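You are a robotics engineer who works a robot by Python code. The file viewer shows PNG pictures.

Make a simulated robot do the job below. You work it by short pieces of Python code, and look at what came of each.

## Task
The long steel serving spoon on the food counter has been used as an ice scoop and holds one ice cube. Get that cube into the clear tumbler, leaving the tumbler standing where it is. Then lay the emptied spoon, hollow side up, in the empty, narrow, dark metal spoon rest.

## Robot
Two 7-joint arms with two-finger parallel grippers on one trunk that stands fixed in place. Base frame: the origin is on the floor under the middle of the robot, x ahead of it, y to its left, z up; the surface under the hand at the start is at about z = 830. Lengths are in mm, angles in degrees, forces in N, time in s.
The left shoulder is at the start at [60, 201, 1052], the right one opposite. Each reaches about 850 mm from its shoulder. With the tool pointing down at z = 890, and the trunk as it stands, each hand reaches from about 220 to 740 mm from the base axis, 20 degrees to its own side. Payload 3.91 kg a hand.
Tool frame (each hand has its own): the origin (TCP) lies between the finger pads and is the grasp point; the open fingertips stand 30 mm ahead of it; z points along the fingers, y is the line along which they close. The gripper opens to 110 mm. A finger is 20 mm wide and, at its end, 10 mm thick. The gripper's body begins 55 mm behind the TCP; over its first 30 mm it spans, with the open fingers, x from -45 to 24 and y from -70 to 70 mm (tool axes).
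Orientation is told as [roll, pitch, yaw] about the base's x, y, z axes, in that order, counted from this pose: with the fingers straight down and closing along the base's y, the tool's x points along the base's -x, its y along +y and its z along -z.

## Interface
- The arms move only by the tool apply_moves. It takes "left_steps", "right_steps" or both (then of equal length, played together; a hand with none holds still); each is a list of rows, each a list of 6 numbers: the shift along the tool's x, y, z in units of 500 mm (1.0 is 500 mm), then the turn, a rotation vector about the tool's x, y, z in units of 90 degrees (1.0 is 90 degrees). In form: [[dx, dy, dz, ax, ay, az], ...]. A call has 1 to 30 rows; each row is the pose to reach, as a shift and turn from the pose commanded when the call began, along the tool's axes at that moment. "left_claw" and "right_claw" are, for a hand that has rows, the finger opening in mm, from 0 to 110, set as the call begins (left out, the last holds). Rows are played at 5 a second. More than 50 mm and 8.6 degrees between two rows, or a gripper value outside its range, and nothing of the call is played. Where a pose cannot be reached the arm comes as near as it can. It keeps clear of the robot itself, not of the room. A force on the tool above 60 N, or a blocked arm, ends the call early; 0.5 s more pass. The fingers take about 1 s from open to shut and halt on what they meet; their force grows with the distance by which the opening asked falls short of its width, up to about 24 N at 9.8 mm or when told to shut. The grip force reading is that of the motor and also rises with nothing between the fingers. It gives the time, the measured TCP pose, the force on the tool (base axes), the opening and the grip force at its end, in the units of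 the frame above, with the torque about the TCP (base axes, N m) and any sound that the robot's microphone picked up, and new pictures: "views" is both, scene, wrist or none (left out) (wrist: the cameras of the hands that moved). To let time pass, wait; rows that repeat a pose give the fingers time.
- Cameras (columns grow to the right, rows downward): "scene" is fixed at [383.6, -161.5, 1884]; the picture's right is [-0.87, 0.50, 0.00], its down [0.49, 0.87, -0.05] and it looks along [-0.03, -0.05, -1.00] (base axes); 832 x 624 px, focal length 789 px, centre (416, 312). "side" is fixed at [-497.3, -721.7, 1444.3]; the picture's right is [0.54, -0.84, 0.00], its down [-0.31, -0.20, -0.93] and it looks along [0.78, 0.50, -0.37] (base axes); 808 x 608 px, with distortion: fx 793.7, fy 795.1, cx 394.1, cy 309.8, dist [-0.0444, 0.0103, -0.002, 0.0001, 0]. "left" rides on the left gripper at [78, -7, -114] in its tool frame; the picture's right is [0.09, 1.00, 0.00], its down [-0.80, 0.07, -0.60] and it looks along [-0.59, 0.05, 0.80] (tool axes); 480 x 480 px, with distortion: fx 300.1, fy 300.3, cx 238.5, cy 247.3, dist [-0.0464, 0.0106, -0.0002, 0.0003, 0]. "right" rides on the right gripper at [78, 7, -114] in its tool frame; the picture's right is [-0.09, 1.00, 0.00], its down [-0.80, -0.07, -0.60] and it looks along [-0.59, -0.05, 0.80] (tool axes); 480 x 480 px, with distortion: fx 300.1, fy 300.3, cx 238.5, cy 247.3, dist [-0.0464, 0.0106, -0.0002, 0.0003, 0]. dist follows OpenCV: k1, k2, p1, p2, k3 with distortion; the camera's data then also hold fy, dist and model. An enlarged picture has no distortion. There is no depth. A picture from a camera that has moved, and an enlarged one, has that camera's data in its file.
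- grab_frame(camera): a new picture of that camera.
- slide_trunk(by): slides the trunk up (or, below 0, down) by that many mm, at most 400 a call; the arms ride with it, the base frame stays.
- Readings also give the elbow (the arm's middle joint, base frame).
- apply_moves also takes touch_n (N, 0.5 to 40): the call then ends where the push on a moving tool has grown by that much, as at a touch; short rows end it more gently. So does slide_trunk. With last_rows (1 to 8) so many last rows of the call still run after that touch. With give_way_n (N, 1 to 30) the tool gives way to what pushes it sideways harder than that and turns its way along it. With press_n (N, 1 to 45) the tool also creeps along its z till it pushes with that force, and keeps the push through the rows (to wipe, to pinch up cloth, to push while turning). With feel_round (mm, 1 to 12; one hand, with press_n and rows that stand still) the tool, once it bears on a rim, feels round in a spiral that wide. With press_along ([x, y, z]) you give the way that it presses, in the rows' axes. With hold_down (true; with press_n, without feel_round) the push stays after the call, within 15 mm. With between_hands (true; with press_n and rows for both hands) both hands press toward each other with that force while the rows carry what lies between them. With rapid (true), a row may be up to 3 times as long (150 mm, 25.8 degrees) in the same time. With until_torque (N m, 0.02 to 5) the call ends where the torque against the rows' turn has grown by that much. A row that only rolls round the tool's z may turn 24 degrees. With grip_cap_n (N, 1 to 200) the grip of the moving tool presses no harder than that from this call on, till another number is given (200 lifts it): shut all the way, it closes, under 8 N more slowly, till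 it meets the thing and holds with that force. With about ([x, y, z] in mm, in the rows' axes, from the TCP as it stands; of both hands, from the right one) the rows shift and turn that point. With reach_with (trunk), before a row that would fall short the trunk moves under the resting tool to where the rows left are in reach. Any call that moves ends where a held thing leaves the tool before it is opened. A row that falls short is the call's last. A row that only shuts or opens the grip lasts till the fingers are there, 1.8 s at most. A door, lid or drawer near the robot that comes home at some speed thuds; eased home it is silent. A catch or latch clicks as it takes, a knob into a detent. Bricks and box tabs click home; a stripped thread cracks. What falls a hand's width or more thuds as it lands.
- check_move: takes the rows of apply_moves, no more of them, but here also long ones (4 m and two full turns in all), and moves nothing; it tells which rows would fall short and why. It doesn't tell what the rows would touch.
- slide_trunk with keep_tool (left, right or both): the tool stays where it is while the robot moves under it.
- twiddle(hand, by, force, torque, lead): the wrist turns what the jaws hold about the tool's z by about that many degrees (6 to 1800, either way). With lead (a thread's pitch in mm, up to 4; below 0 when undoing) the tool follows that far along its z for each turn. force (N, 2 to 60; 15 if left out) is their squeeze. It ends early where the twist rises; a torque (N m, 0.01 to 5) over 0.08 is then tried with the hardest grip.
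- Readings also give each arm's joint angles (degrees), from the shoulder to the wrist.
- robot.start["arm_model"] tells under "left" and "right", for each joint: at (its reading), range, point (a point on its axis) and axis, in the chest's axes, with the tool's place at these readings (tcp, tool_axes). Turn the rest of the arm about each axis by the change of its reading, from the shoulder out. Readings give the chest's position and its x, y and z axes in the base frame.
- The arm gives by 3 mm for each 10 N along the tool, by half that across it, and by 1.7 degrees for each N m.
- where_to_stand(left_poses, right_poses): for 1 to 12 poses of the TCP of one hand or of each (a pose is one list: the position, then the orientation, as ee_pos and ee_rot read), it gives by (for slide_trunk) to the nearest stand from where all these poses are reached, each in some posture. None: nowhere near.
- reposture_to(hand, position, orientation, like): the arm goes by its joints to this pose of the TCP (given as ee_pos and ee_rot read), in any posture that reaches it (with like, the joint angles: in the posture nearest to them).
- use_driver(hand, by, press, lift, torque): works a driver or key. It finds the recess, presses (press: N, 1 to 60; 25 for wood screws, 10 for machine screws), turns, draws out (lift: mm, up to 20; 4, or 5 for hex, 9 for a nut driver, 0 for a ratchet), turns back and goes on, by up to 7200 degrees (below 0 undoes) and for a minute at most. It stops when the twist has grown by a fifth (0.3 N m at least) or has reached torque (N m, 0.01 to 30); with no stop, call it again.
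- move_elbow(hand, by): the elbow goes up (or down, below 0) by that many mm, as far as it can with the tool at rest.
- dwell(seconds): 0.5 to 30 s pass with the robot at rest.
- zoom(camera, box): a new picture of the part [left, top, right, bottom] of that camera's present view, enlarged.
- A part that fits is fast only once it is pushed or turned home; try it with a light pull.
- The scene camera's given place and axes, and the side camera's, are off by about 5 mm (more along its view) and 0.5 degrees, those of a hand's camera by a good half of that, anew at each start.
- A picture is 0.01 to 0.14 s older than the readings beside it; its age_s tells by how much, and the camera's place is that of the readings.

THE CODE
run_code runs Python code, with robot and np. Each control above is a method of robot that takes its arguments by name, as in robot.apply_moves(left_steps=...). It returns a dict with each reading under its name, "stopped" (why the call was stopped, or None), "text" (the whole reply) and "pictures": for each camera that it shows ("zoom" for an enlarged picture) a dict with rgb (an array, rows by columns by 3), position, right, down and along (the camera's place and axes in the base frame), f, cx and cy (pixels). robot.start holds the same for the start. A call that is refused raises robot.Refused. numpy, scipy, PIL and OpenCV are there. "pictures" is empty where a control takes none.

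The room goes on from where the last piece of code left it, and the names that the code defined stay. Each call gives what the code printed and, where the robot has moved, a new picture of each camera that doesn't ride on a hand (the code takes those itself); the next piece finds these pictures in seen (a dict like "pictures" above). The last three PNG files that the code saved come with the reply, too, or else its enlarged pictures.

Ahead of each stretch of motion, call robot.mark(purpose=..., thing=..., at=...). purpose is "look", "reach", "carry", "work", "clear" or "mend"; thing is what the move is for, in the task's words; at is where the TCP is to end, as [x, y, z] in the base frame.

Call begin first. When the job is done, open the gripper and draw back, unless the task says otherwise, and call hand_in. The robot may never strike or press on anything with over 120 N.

Request:
begin()

```text
The code runs in /workdir/runs/start0.
time: 0.0
left_ee_pos: [377.8, -16.2, 1225.6]
left_ee_rot: [-0.1, 0.0, 0.0]
left_ft_force: [0.7, 0.3, 0.2]
left_moment: [0.01, 0.01, -0.03]
left_width: 110.0
left_gripper_force: 0.1
left_joint angles: [-47.5, 25.7, -1.6, 68.5, -13.3, 100.2, 45.2]
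left_elbow: [160.7, 204.0, 1375.7]
right_ee_pos: [430.5, -338.9, 1163.6]
right_ee_rot: [0.1, 0.1, -0.1]
right_ft_force: [0.5, -0.1, 0.5]
right_moment: [0.01, -0.03, 0.01]
right_width: 109.7
right_gripper_force: 0.0
right_joint angles: [30.9, 11.2, 34.3, 78.1, -26.3, 93.3, 1.5]
right_elbow: [115.3, -350.0, 1355.3]
trunk travel left (down, up): [-496.0, 94.0]
chest position: [2.5, -0.7, 1050.6]
chest axes: [[1.0, 0.0, -0.0015], [0.0, 1.0, 0.0008], [0.0015, -0.0008, 1.0]]
at 0 s; pictures: scene, side
```

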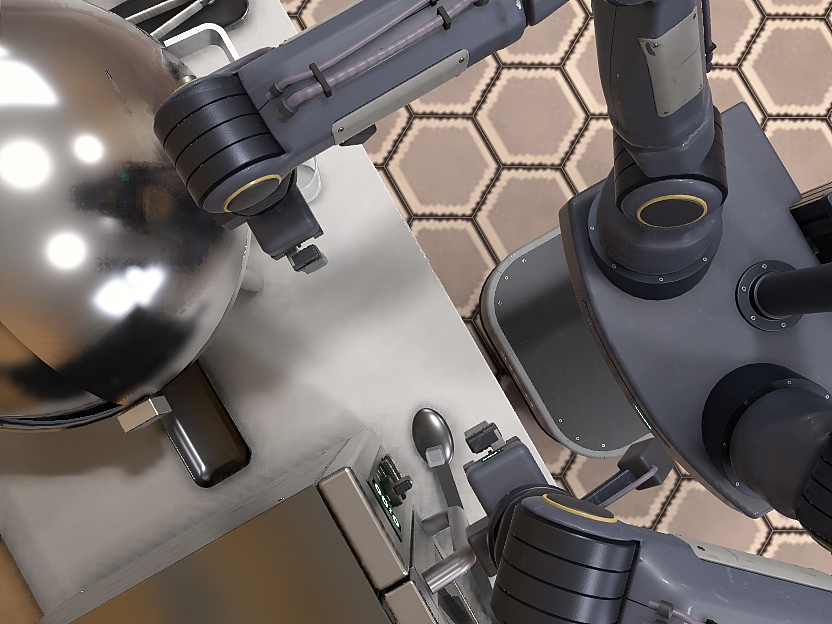

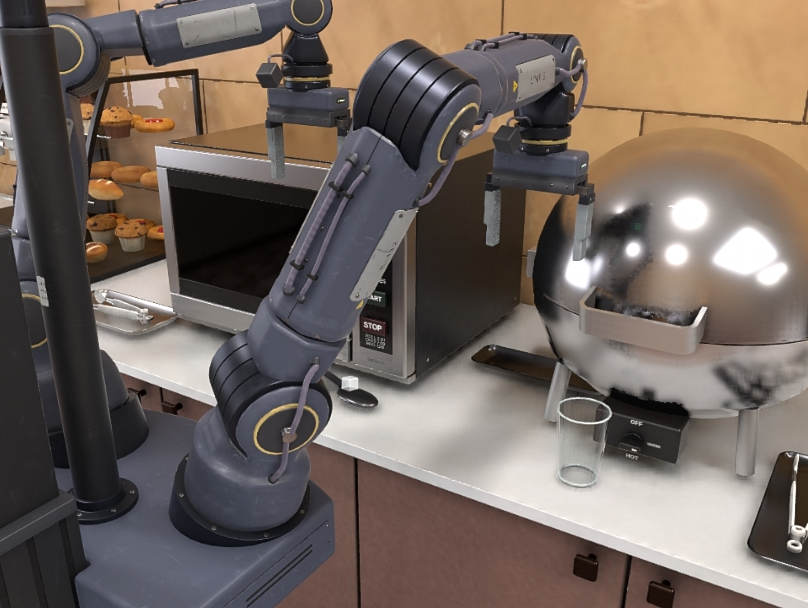

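```python
from PIL import Image
print(robot.start.keys())
print(robot.start['arm_model'])
def save(p,n): Image.fromarray(np.asarray(p['rgb']).astype('uint8')).save(n)
L=robot.grab_frame(camera='left'); R=robot.grab_frame(camera='right')
print(L['text']); 
pl=L['pictures']['left']; pr=R['pictures']['right']
print({k:v for k,v in pl.items() if k!='rgb'})
save(pl,'l.png'); save(pr,'r.png')
z=robot.zoom(camera='scene',box=[360,390,560,624]); save(z['pictures']['zoom'],'z.png')
print({k:v for k,v in z['pictures']['zoom'].items() if k!='rgb'})
```

```text
dict_keys(['stopped', 'text', 'time', 'left_ee_pos', 'left_ee_rot', 'left_ft_force', 'left_moment', 'left_width', 'left_gripper_force', 'left_joint angles', 'left_elbow', 'right_ee_pos', 'right_ee_rot', 'right_ft_force', 'right_moment', 'right_width', 'right_gripper_force', 'right_joint angles', 'right_elbow', 'trunk travel left (down, up)', 'chest position', 'chest axes', 'pictures', 'arm_model'])
{'left': {'at': [-47.47, 25.69, -1.59, 68.49, -13.33, 100.21, 45.24], 'range': [[-129.0, 129.0], [-84.0, 118.0], [-147.0, 147.0], [2.0, 152.0], [-164.0, 164.0], [-115.0, 115.0], [-172.0, 172.0]], 'point': [[58.7, 147.0, -151.0], [58.4, 202.3, 0.1], [88.0, 203.3, 97.1], [157.0, 205.6, 323.4], [226.2, 135.8, 341.3], [373.1, -12.4, 379.4], [373.3, -12.5, 309.4]], 'axis': [[-0.0014, 0.3437, 0.9391], [0.7373, 0.6348, -0.2312], [-0.2916, -0.0097, -0.9565], [0.7201, 0.656, -0.2262], [-0.6927, 0.6986, -0.1793], [0.71, 0.7042, 0.0007], [-0.0019, 0.0009, 1.0]], 'slides': [False, False, False, False, False, False, False], 'tcp': [373.5, -12.6, 174.4], 'tool_axes': [[-1.0, -0.0001, -0.0019], [-0.0001, 1.0, -0.0009], [0.0019, -0.0009, -1.0]]}, 'right': {'at': [30.91, 11.23, 34.26, 78.08, -26.34, 93.28, 1.53], 'range': [[-129.0, 129.0], [-84.0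, 118.0], [-147.0, 147.0], [2.0, 152.0], [-164.0, 164.0], [-115.0, 115.0], [-172.0, 172.0]], 'point': [[58.7, -145.5, -150.8], [58.4, -200.5, 0.5], [75.2, -244.1, 90.5], [114.5, -345.7, 300.5], [214.1, -343.1, 306.4], [425.8, -337.5, 319.0], [426.0, -337.5, 249.0]], 'axis': [[0.0014, 0.3421, -0.9397], [0.5132, 0.8062, 0.2943], [0.1658, -0.4296, 0.8877], [-0.0499, 0.8953, 0.4426], [0.9979, 0.0263, 0.0591], [-0.0264, 0.9997, -0.0004], [0.002, -0.0003, -1.0]], 'slides': [False, False, False, False, False, False, False], 'tcp': [426.2, -337.6, 114.0], 'tool_axes': [[-1.0, 0.0003, -0.002], [0.0003, 1.0, -0.0003], [0.002, -0.0003, -1.0]]}}
taken
{'position': array([ 300.6,  -21.5, 1339. ]), 'right': array([-9.010e-02,  9.959e-01,  4.000e-04]), 'down': array([0.8013, 0.0723, 0.5939]), 'along': array([ 0.5915,  0.0538, -0.8045]), 'f': 300.1, 'cx': 238.5, 'cy': 247.3, 'fy': 300.3, 'dist': array([-0.0464,  0.0106, -0.0002,  0.0003,  0.    ]), 'model': 'radial', 'age_s': 0.022}
{'position': array([ 383.6, -161.5, 1884. ]), 'right': array([-0.8686,  0.4955,  0.    ]), 'down': array([ 0.4948,  0.8674, -0.0522]), 'along': array([-0.0259, -0.0454, -0.9986]), 'f': 2104.5, 'cx': 298.7, 'cy': -208.0, 'age_s': 0.044}
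at 0 s; pictures: l.png, r.png, z.png
```

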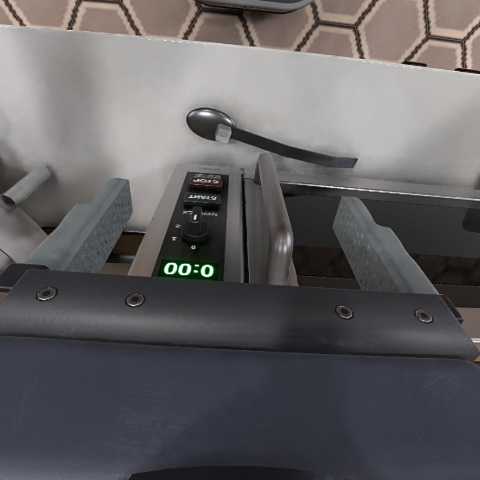

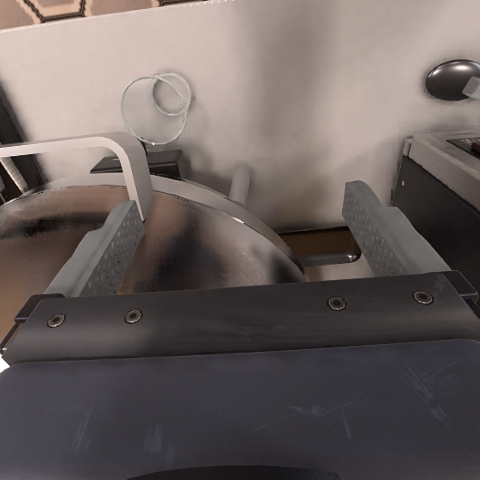

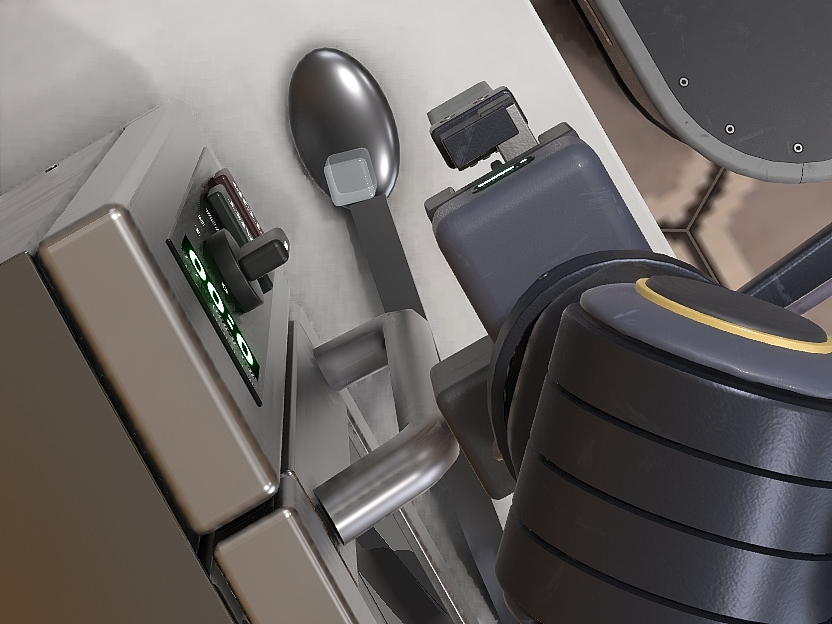

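```python
def zm(cam,box,n=None):
    p=robot.zoom(camera=cam,box=box)['pictures']['zoom']
    if n: save(p,n)
    return p
zl=zm('left',[170,70,380,200],'zl.png')
zs=zm('side',[300,345,420,435],'zs.png')
zr=zm('right',[400,40,480,120],'zr.png')
for p in (zl,zs,zr): print({k:v for k,v in p.items() if k!='rgb'},p['rgb'].shape)
```

```text
{'position': array([ 300.6,  -21.5, 1339. ]), 'right': array([-9.010e-02,  9.959e-01,  4.000e-04]), 'down': array([0.8013, 0.0723, 0.5939]), 'along': array([ 0.5915,  0.0538, -0.8045]), 'f': 671.4, 'cx': 156.0, 'cy': 495.8, 'age_s': 0.022} (480, 480, 3)
{'position': array([-497.3, -721.7, 1444.3]), 'right': array([ 0.5427, -0.8399,  0.    ]), 'down': array([-0.31  , -0.2003, -0.9294]), 'along': array([ 0.7807,  0.5044, -0.369 ]), 'f': 5333.3, 'cx': 633.8, 'cy': -234.7, 'age_s': 0.018} (609, 808, 3)
{'position': array([ 352.3, -332.5, 1276.3]), 'right': array([0.0873, 0.9962, 0.0023]), 'down': array([ 0.8009, -0.0715,  0.5945]), 'along': array([ 0.5925, -0.0501, -0.8041]), 'f': 1660.2, 'cx': -911.1, 'cy': 1195.3, 'age_s': 0.016} (480, 480, 3)
at 0 s; pictures: zl.png, zs.png, zr.png
```

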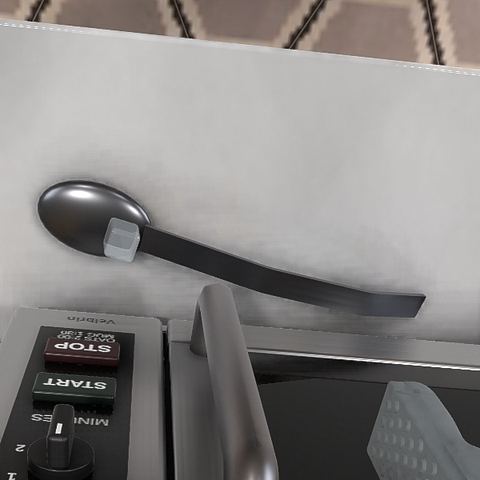

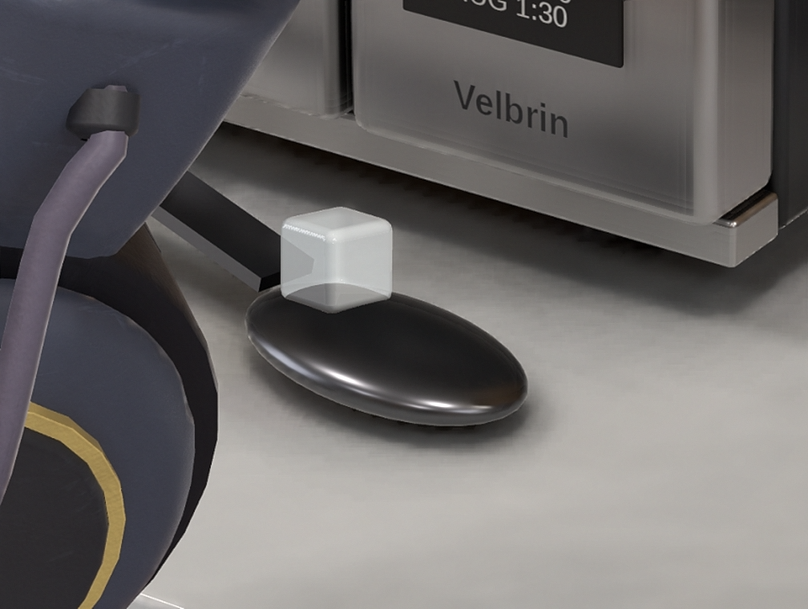

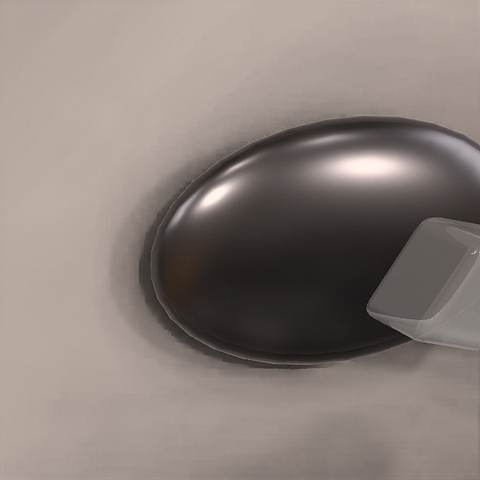

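```python
import cv2
def ray(p,u,v):
    f=p['f']; fy=p.get('fy',f)
    if 'dist' in p and p['dist'] is not None:
        K=np.array([[f,0,p['cx']],[0,fy,p['cy']],[0,0,1.]])
        x,y=cv2.undistortPoints(np.array([[[u,v]]],float),K,np.array(p['dist'],float))[0,0]
    else: x,y=(u-p['cx'])/f,(v-p['cy'])/fy
    d=x*np.array(p['right'])+y*np.array(p['down'])+np.array(p['along'])
    return np.array(p['position'],float),d/np.linalg.norm(d)
def onz(p,u,v,z):
    o,d=ray(p,u,v); return o+d*(z-o[2])/d[2]
def tri(*obs):
    A=np.zeros((3,3));b=np.zeros(3);rs=[]
    for p,u,v in obs:
        o,d=ray(p,u,v);M=np.eye(3)-np.outer(d,d);A+=M;b+=M@o;rs.append((o,M))
    X=np.linalg.solve(A,b)
    return X.round(1),[round(float(np.linalg.norm(M@(X-o))),1) for o,M in rs]
def proj(p,X):
    X=np.array(X,float)-p['position']; x=X@p['right'];y=X@p['down'];z=X@p['along']
    x/=z;y/=z
    if p.get('dist') is not None:
        k1,k2,p1,p2,k3=p['dist'];r2=x*x+y*y;s=1+k1*r2+k2*r2*r2+k3*r2**3
        x,y=x*s+2*p1*x*y+p2*(r2+2*x*x),y*s+p1*(r2+2*y*y)+2*p2*x*y
    return np.array([p['f']*x+p['cx'],p.get('fy',p['f'])*y+p['cy']])
za=zm('left',[180,95,250,165],'za.png')
zb=zm('left',[270,110,370,210],'zb.png')
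zc=zm('scene',[395,400,495,500],'zc.png')
```

```text
at 0 s; pictures: za.png, zb.png, zc.png
```

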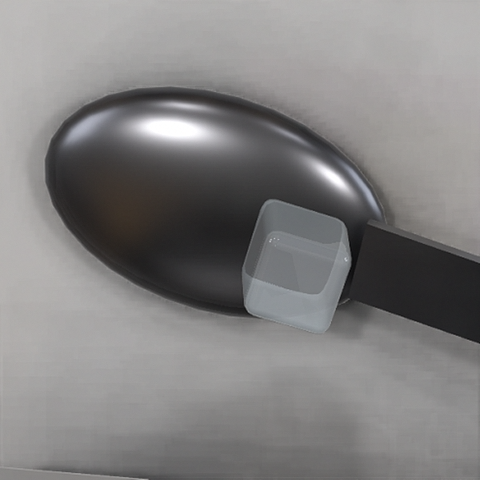

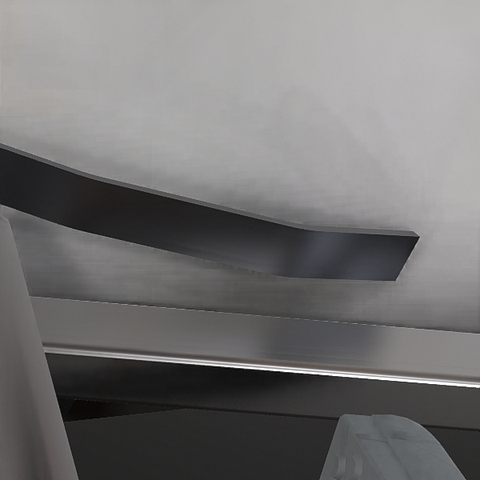

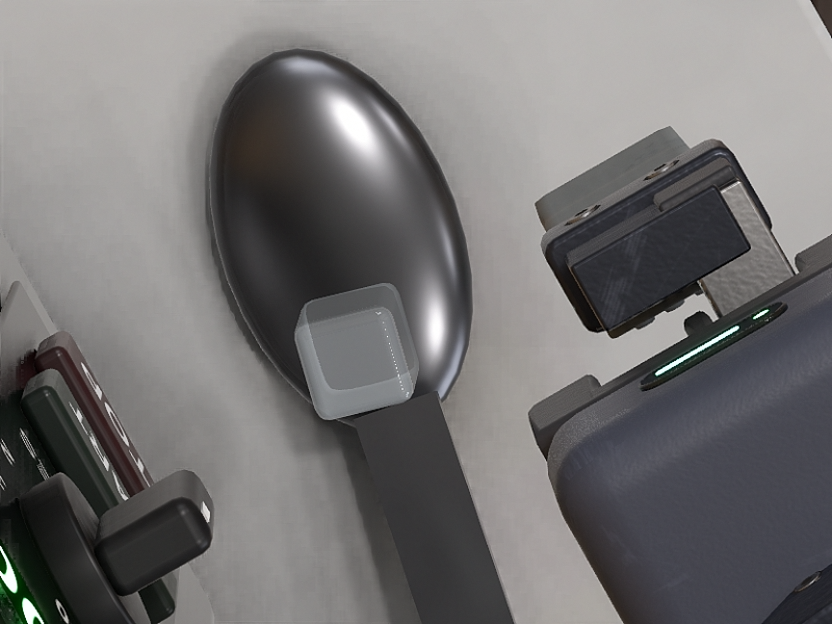

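```python
S=robot.start['pictures']['scene']; D=robot.start['pictures']['side']
print('cube centre',tri((zs,336,260),(zc,356,351),(za,296,265)))
print('neck near top corner',tri((zs,260,277),(zc,438,391),(za,368,222)))
print('neck far top corner',tri((zc,355,419),(za,351,300)))
print('bowl tip',tri((zc,290,50),(za,46,160),(zr,152,270)))
print('bowl centre',tri((zc,340,238),(za,216,202),(zs,387,353)))
for z in (830,845,860,875):
  print(z,'end',onz(zb,420,236,z).round(1),onz(zb,396,281,z).round(1),'bend2',onz(zb,308,230,z).round(1),onz(zb,290,277,z).round(1),'bend1',onz(zb,88,179,z).round(1),onz(zb,75,229,z).round(1))
zd=zm('side',[530,370,660,500],'zd.png')
ze=zm('right',[105,55,205,155],'ze.png')
zf=zm('scene',[130,340,290,500],'zf.png')
```

```text
cube centre (array([431.7, -34.3, 858.9]), [1.7, 4.2, 4.0])
neck near top corner (array([421.6, -18.4, 854.3]), [1.9, 4.6, 4.3])
neck far top corner (array([434.9, -22.4, 879.5]), [2.8, 2.8])
bowl tip (array([419.1, -94.1, 849.6]), [10.2, 2.5, 9.5])
bowl centre (array([423.7, -54.4, 842.8]), [4.3, 4.0, 1.8])
830 end [465.  203.5 830. ] [482.6 200.2 830. ] bend2 [466.6 161.8 830. ] [484.7 160.1 830. ] bend1 [455.4  77.8 830. ] [473.9  76.5 830. ]
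845 end [460.2 196.9 845. ] [477.3 193.7 845. ] bend2 [461.7 156.4 845. ] [479.3 154.8 845. ] bend1 [450.9  74.9 845. ] [468.8  73.6 845. ]
860 end [455.4 190.3 860. ] [471.9 187.1 860. ] bend2 [456.8 151.  860. ] [473.8 149.4 860. ] bend1 [446.3  72.  860. ] [463.7  70.8 860. ]
875 end [450.5 183.6 875. ] [466.5 180.6 875. ] bend2 [451.9 145.6 875. ] [468.4 144.1 875. ] bend1 [441.7  69.1 875. ] [458.6  67.9 875. ]
at 0 s; pictures: zd.png, ze.png, zf.png
```

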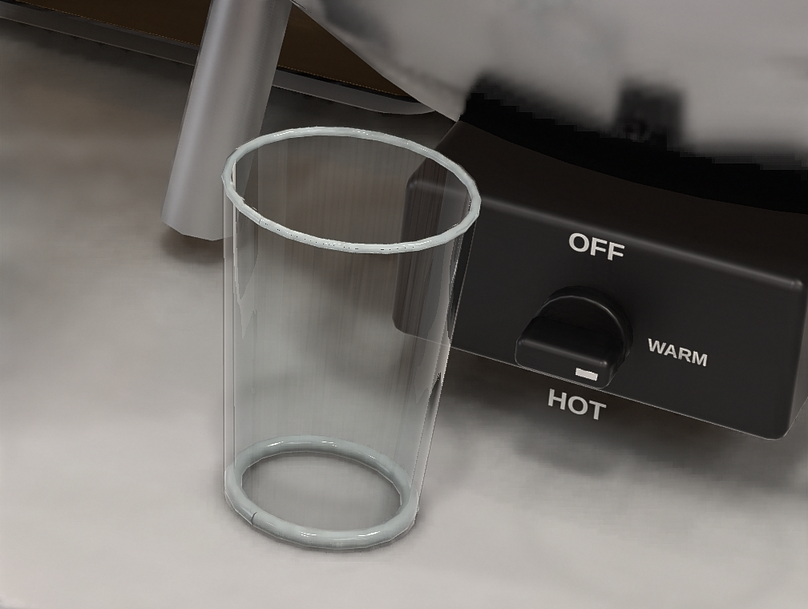

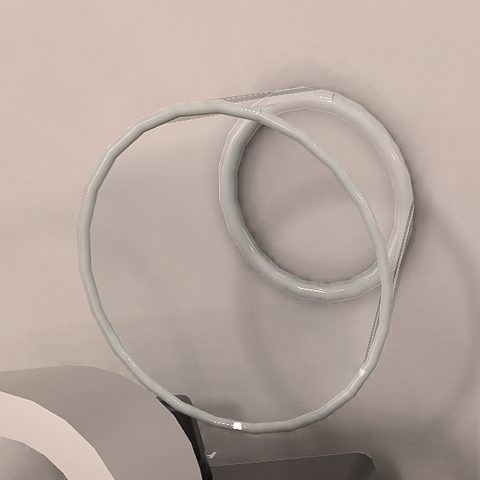

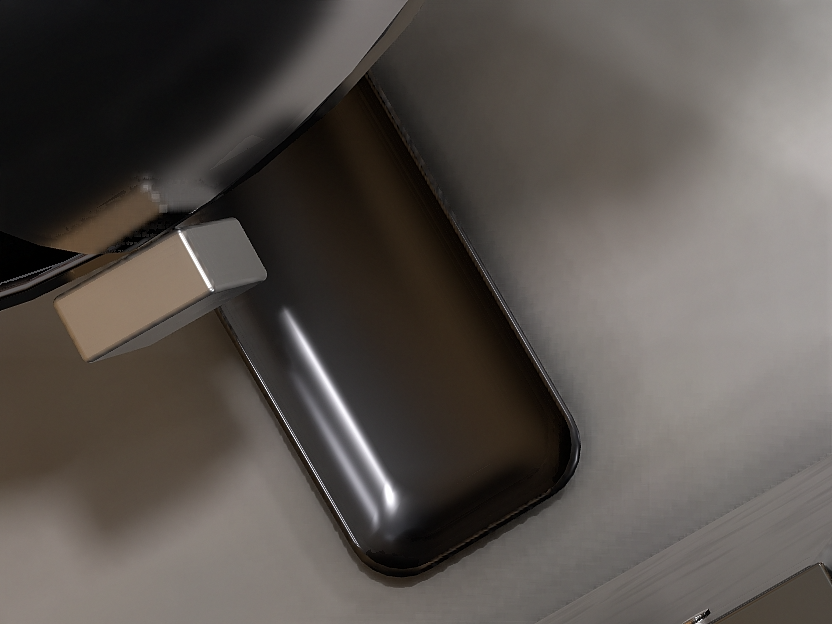

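```python
print('tumbler rim',tri((zd,352,189),(ze,236,267)))
print('tumbler base',tri((zd,321,492),(ze,316,195)))
for z in (830,845):
  print(z,[onz(zf,*q,z).round(1) for q in [(370,75),(578,430),(560,485),(420,572),(360,550),(218,310)]])
zg=zm('side',[455,310,635,440],'zg.png')
zh=zm('right',[210,150,380,300],'zh.png')
zi=zm('scene',[0,0,416,500],'zi.png')
```

```text
tumbler rim (array([ 415.5, -430.2,  933.1]), [1.6, 1.6])
tumbler base (array([ 416.8, -430.2,  831.3]), [1.0, 1.0])
830 [array([ 639.7, -298.5,  830. ]), array([ 636.5, -158. ,  830. ]), array([ 650.8, -144.9,  830. ]), array([ 706.2, -142.8,  830. ]), array([ 720.3, -159.4,  830. ]), array([ 723.3, -254.2,  830. ])]
845 [array([ 636.1, -296.6,  845. ]), array([ 632.9, -158.1,  845. ]), array([ 647. , -145.1,  845. ]), array([ 701.6, -143.1,  845. ]), array([ 715.5, -159.4,  845. ]), array([ 718.4, -252.9,  845. ])]
at 0 s; pictures: zg.png, zh.png, zi.png
```

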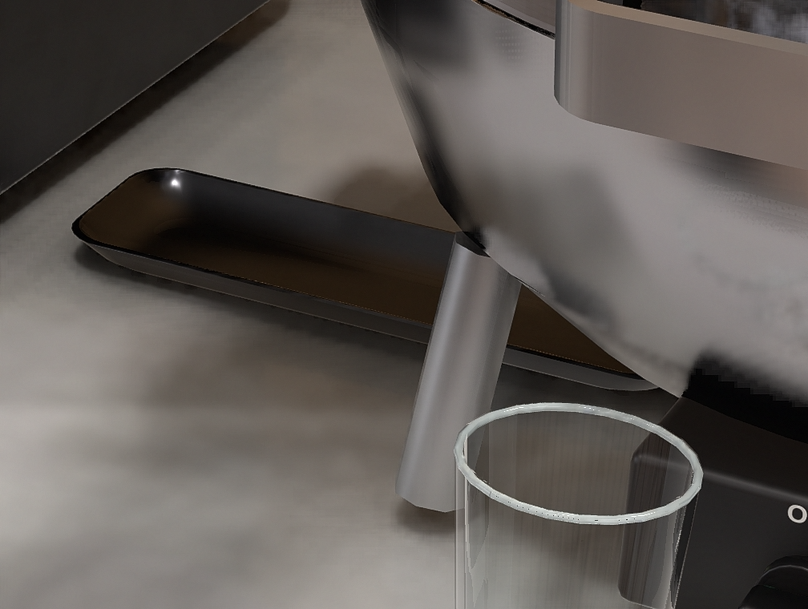

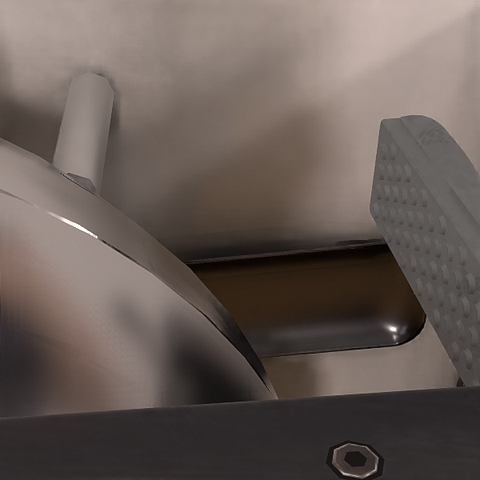

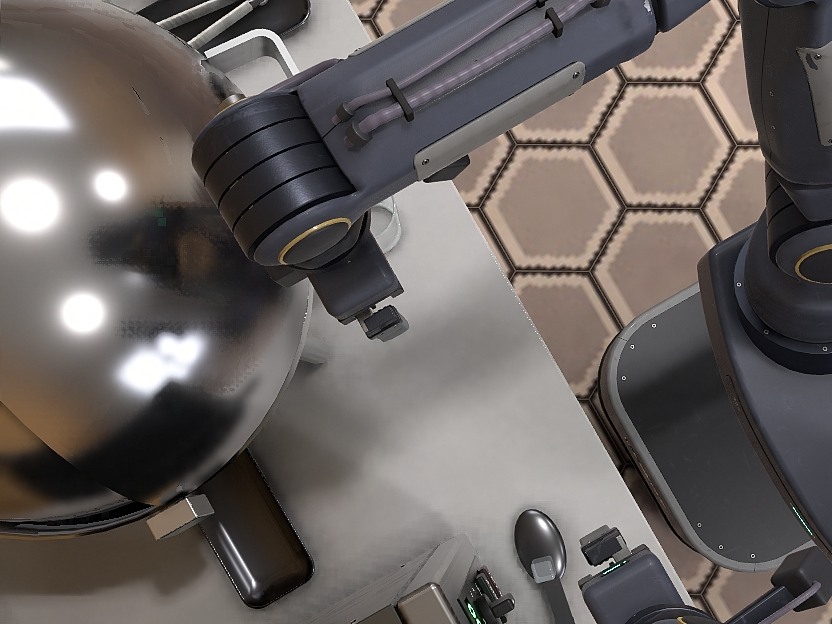

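```python
zj=zm('side',[140,110,540,410],'zj.png')
zk=zm('scene',[290,410,520,624],'zk.png')
zn=zm('left',[130,130,330,300],'zn.png')
```

```text
at 0 s; pictures: zj.png, zk.png, zn.png
```

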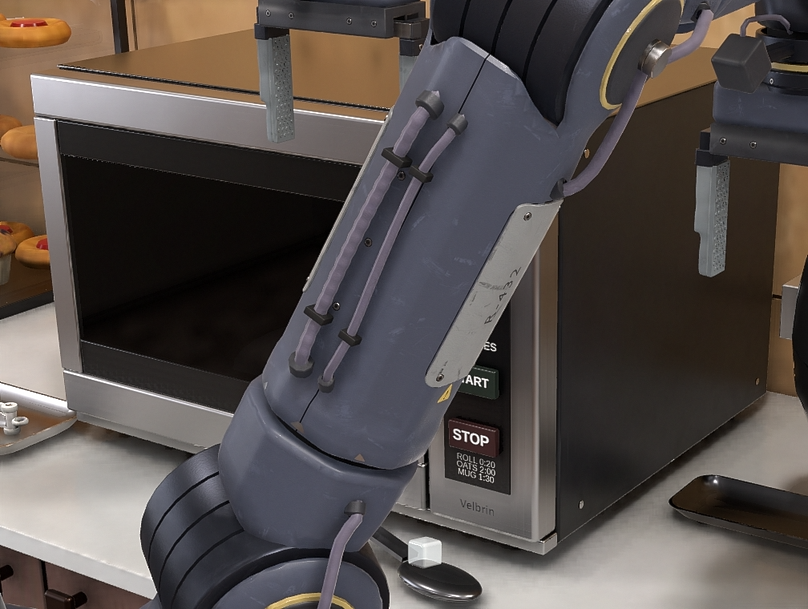

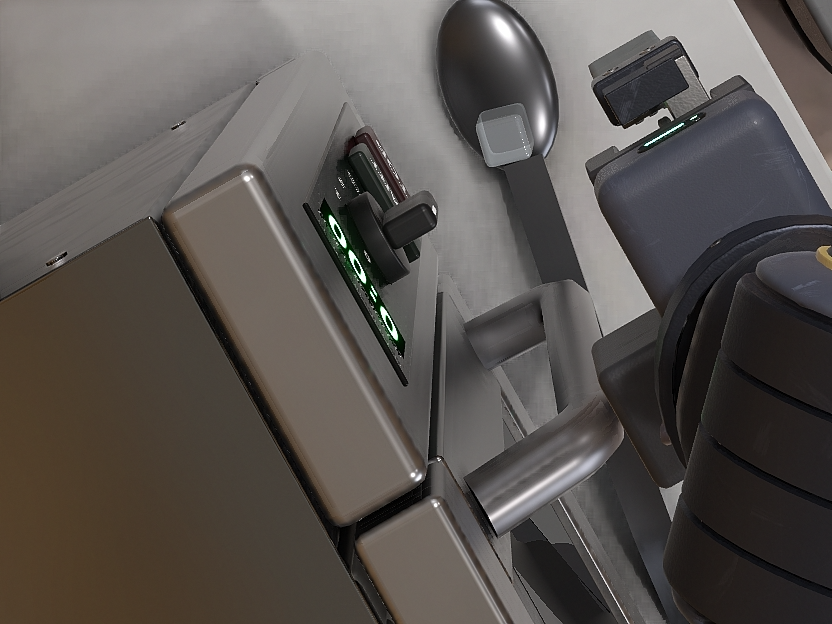

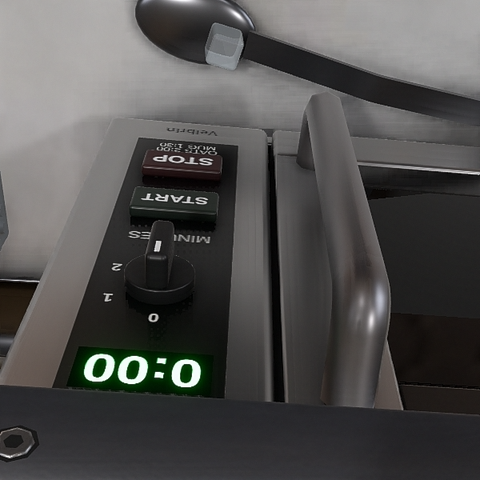

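```python
print('mw front bottom right corner',tri((zj,542,541),(zk,316,54),(zn,116,119)))
print('door/panel seam bottom',tri((zj,429,510),(zk,441,290),(zn,269,131)))
print('STOP',tri((zj,470,436),(zn,182,160)))
print('handle lower corner',tri((zk,572,285),(zn,324,97)))
print('handle upper corner',tri((zk,603,425),(zn,364,312)))
print('handle lower root',tri((zk,480,345),(zn,311,165)))
print('knob',tri((zk,433,210),(zn,158,246)))
def onx(p,u,v,x):
    o,d=ray(p,u,v); return o+d*(x-o[0])/d[0]
def ony(p,u,v,y):
    o,d=ray(p,u,v); return o+d*(y-o[1])/d[1]
for x in (480,490):
    print(x,'top left',onx(zj,31,77,x).round(1),'bottom left',onx(zj,66,408,x).round(1),'top right',onx(zk,255,165,x).round(1))
print('back right bottom',onz(zj,766,393,840))
print('door bottom in left cam',onz(zb,30,296,848),onz(zb,478,331,848))
print('counter edge',onz(pl,10,26,830),onz(pl,470,71,830),onz(S,400,213,830),onz(S,520,420,830))
zo=zm('scene',[425,520,505,624],'zo.png')
```

```text
mw front bottom right corner (array([ 486.8, -107.2,  864.8]), [4.9, 5.0, 4.1])
door/panel seam bottom (array([487.5,   4.1, 864.6]), [3.7, 6.3, 2.7])
STOP (array([477. , -51.1, 948.1]), [0.7, 0.7])
handle lower corner (array([430.5,  22.4, 952.9]), [3.1, 3.1])
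handle upper corner (array([ 433. ,   23.8, 1151.5]), [0.6, 0.6])
handle lower root (array([474.2,  23.6, 947. ]), [0.8, 0.8])
knob (array([ 452.4,  -51. , 1087.1]), [1.5, 1.5])
480 top left [ 480.   427.5 1188.3] bottom left [480.  430.1 866.7] top right [ 480.  -105.9 1208.3]
490 top left [ 490.   439.3 1185.7] bottom left [490.  441.8 860.8] top right [ 490.  -100.2 1138.2]
back right bottom [951.97731414 -99.33752481 840.        ]
door bottom in left cam [493.73819861  61.28937037 848.        ] [492.23038889 228.73164428 848.        ]
counter edge [ 319.7780472  -341.51958678  830.        ] [314.57797593 330.44447811 830.        ] [ 308.84671956 -336.01213111  830.        ] [307.46298612 -16.25195973 830.        ]
at 0 s; pictures: zo.png
```

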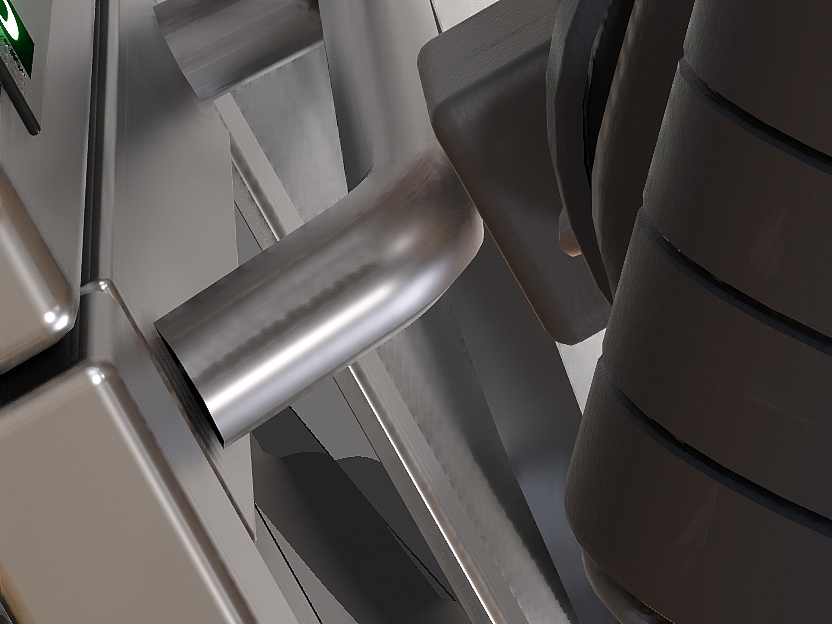

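```python
z1=zm('side',[320,362,388,413],'z1.png')
z2=zm('side',[460,90,620,270],'z2.png')
z3=zm('side',[230,30,390,190],'z3.png')
```

```text
at 0 s; pictures: z1.png, z2.png, z3.png
```

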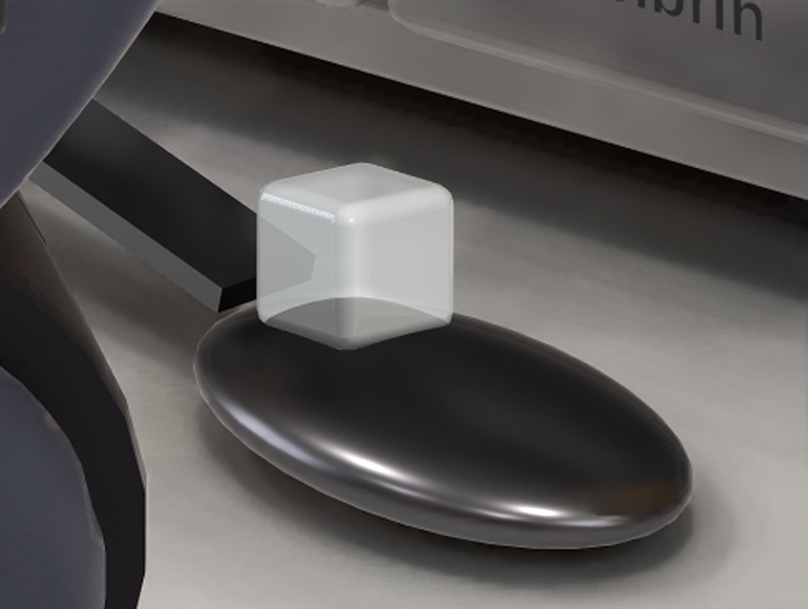

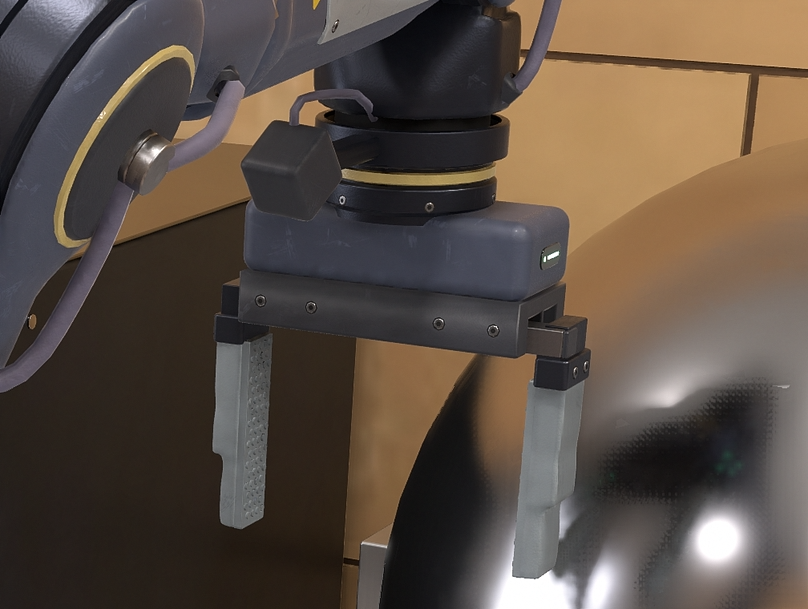

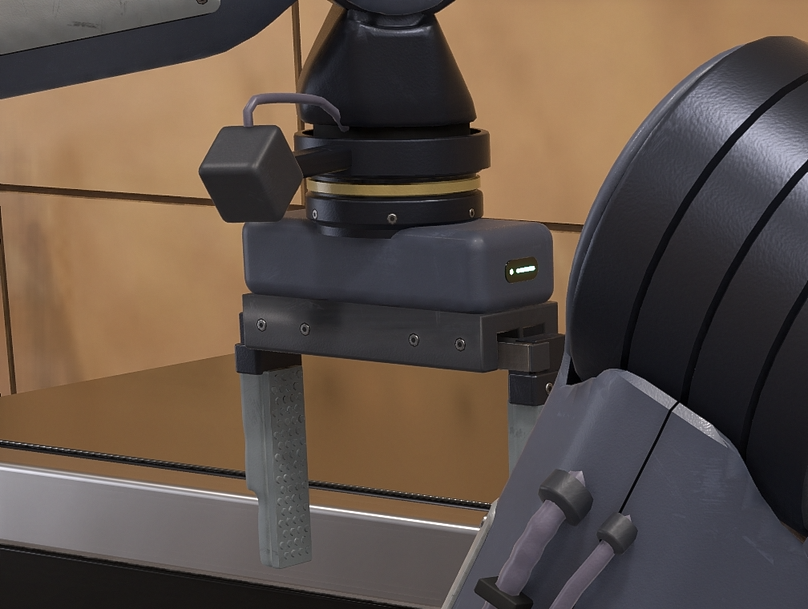

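```python
z4=zm('side',[500,110,808,420],'z4.png')
z5=zm('side',[490,220,600,320],'z5.png')
z6=zm('right',[0,90,240,310],'z6.png')
# gripper dims
print(onx(z2,240,272,412).round(1),onx(z2,520,302,412).round(1),onx(z2,518,357,412).round(1),onx(z2,239,322,412).round(1))
print('body',onx(z2,246,205,408).round(1),onx(z2,528,228,408).round(1))
print('tips',onx(z2,236,528,420.5).round(1),onx(z2,514,574,420.5).round(1))
print('cam',ony(z2,291,170,-332).round(1),ony(z2,241,165,-317).round(1))
```

```text
[ 412.  -282.2 1237.3] [ 412.  -392.5 1238.9] [ 412.  -393.5 1219.2] [ 412.  -282.8 1218.3]
body [ 408.  -285.4 1263.3] [ 408.  -394.6 1266.1]
tips [ 420.5 -281.5 1134.5] [ 420.5 -396.  1135.7]
cam [ 345.  -332.  1289.4] [ 337.1 -317.  1290.9]
at 0 s; pictures: z4.png, z5.png, z6.png
```

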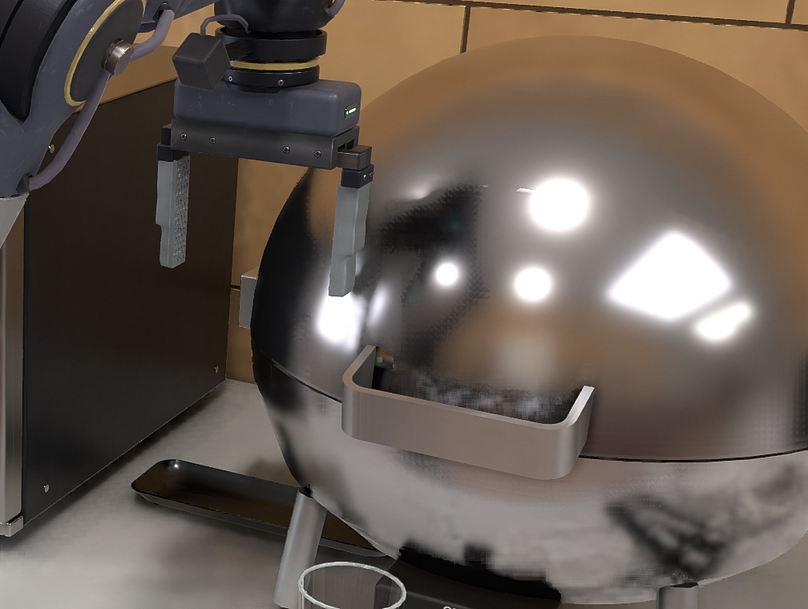

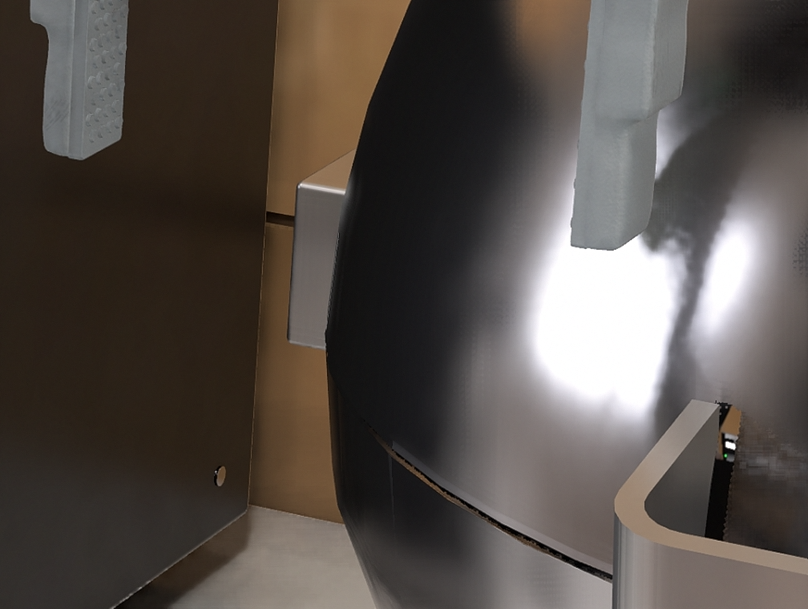

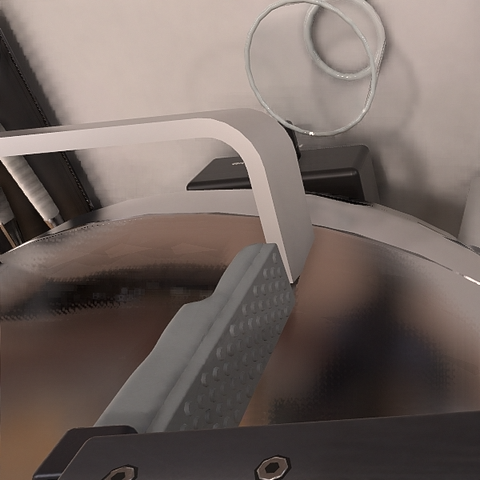

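```python
from scipy.optimize import least_squares
sil=[(z4,562,37),(z4,450,57),(z4,700,66),(z4,790,138),(z4,380,99),(z4,300,180),(z4,268,245),(z4,252,320),
     (zi,100,8),(zi,180,42),(zi,309,300),(zi,290,380),(zi,250,443),(zi,100,525),(zi,20,527)]
def res(q):
    c=q[:3];out=[]
    for p,u,v in sil:
        o,d=ray(p,u,v); out.append(np.linalg.norm(np.cross(c-o,d))-q[3])
    return out
r=least_squares(res,[700,-480,1050,230]);print(r.x.round(1),np.round(r.fun,1))
print('hinge top near corner',tri((z5,298,184),(zf,214,291)),'bottom',tri((z5,289,341),(zf,267,278)))
print('hinge far',onz(zf,90,362,1075),onz(zf,180,230,1075))
print('lid handle corner',tri((z4,345,380),(z6,255,140)),'root',tri((z4,367,346),(z6,296,283)))
print('rest far end',onz(zg,662,388,843),onz(zg,625,378,845),'near end',onz(zg,74,228,845),onz(zg,160,168,845),onz(zg,100,200,845))
print('rest corner',tri((zg,158,168),(zf,385,571),(zh,418,340)))
print('leg foot',tri((zg,423,495),(zh,92,85)))
print('rest near edge in right cam',onz(zh,190,262,846),onz(zh,385,241,846),'far edge',onz(zh,265,357,846),onz(zh,395,346,846),'end',onz(zh,427,318,846))
print('mw side',onz(pr,405,137,850),onz(pr,392,200,850))
```

```text
[ 654.1 -481.7 1056.6  216. ] [ 1.1  2.   0.5 -4.2 -1.4 -0.9 -0.9  0.2  1.4  3.  -4.  -0.8  2.   2.6
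 -0.5]
hinge top near corner (array([ 647.1, -238.8, 1061.8]), [0.0, 0.0]) bottom (array([ 646.7, -239. , 1018. ]), [0.3, 0.3])
hinge far [ 679.83278331 -237.3921153  1075.        ] [ 642.94083037 -255.85534405 1075.        ]
lid handle corner (array([ 409.3, -413.3, 1082.6]), [2.2, 2.2]) root (array([ 459.9, -410.3, 1090.4]), [0.9, 0.9])
rest far end [ 648.17323636 -385.67112438  843.        ] [ 644.62744996 -372.84369601  845.        ] near end [ 649.84615501 -144.34210855  845.        ] [ 720.95839389 -147.02560746  845.        ] [ 679.25751739 -140.76043227  845.        ]
rest corner (array([ 710.7, -147.7,  852.3]), [4.0, 2.0, 5.6])
leg foot (array([ 527.5, -341.5,  842.2]), [1.6, 1.6])
rest near edge in right cam [ 644.06557842 -288.7356346   846.        ] [ 639.23692198 -170.67396165  846.        ] far edge [ 725.40574529 -239.2209715   846.        ] [ 723.49447756 -153.41168718  846.        ] end [ 701.47991103 -135.90323118  846.        ]
mw side [ 494.57717492 -108.09431054  850.        ] [ 594.5064945  -105.91867355  850.        ]
at 0 s; pictures: none, as the robot has not moved
```

```python
def bright(p,n,g=0.55):
    a=(np.asarray(p['rgb'])/255.)**g
    Image.fromarray((a*255).astype('uint8')).save(n)
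z7=zm('side',[555,365,635,425]);bright(z7,'z7.png')
z8=zm('side',[455,325,535,385]);bright(z8,'z8.png')
z9=zm('scene',[150,420,350,600]);bright(z9,'z9.png',0.8)
```

```text
at 0 s; pictures: z7.png, z8.png, z9.png
```

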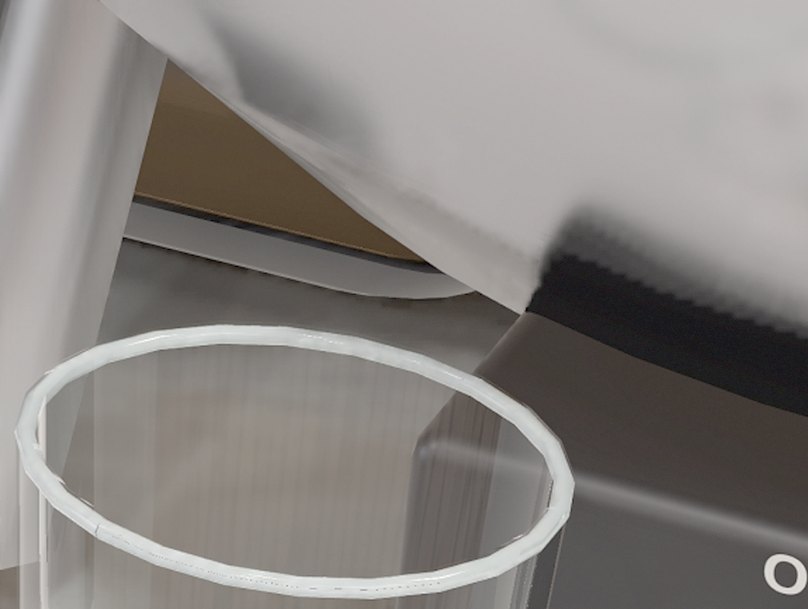

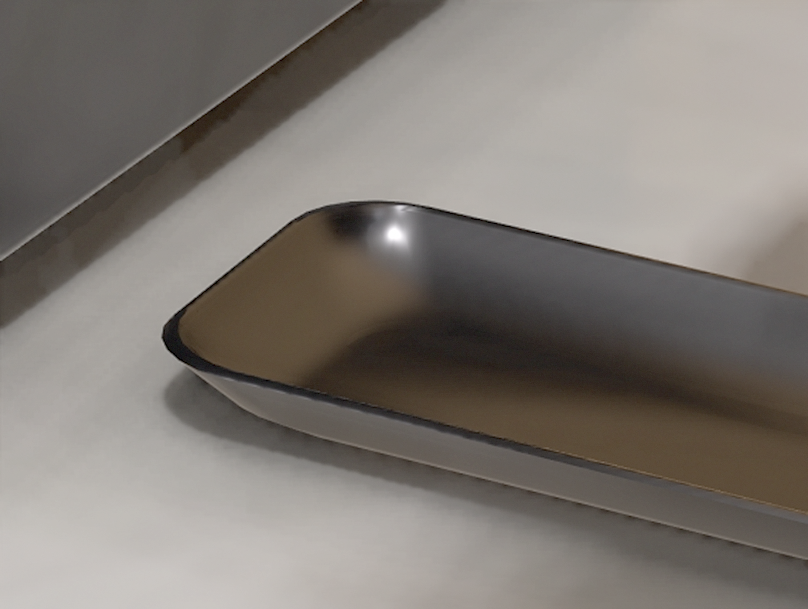

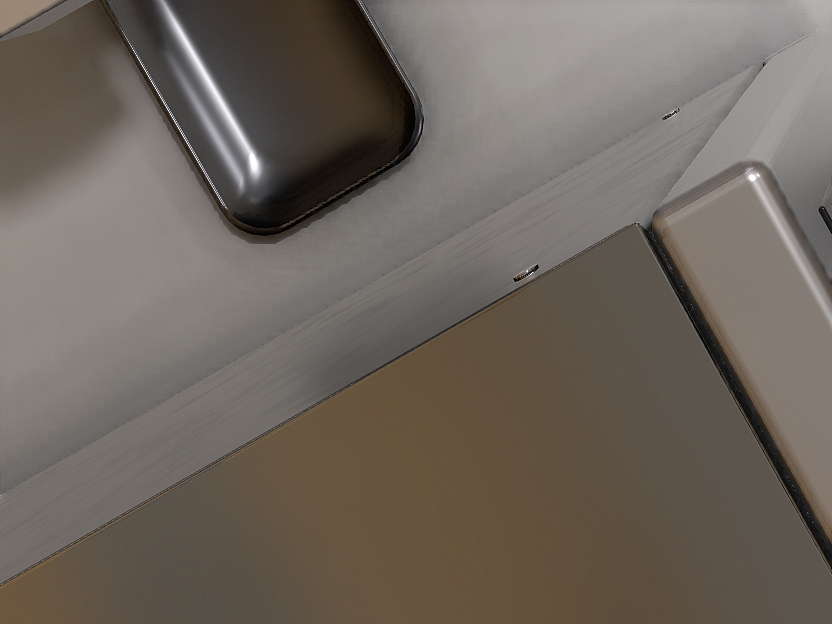

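```python
from scipy.spatial.transform import Rotation as Rot
zp=zm('right',[380,110,480,230]);bright(zp,'zp.png',0.7)
zq=zm('scene',[270,130,370,290]);save(zq,'zq.png')
zt=zm('left',[150,150,260,200]);bright(zt,'zt.png',0.8)
```

```text
at 0 s; pictures: zp.png, zq.png, zt.png
```

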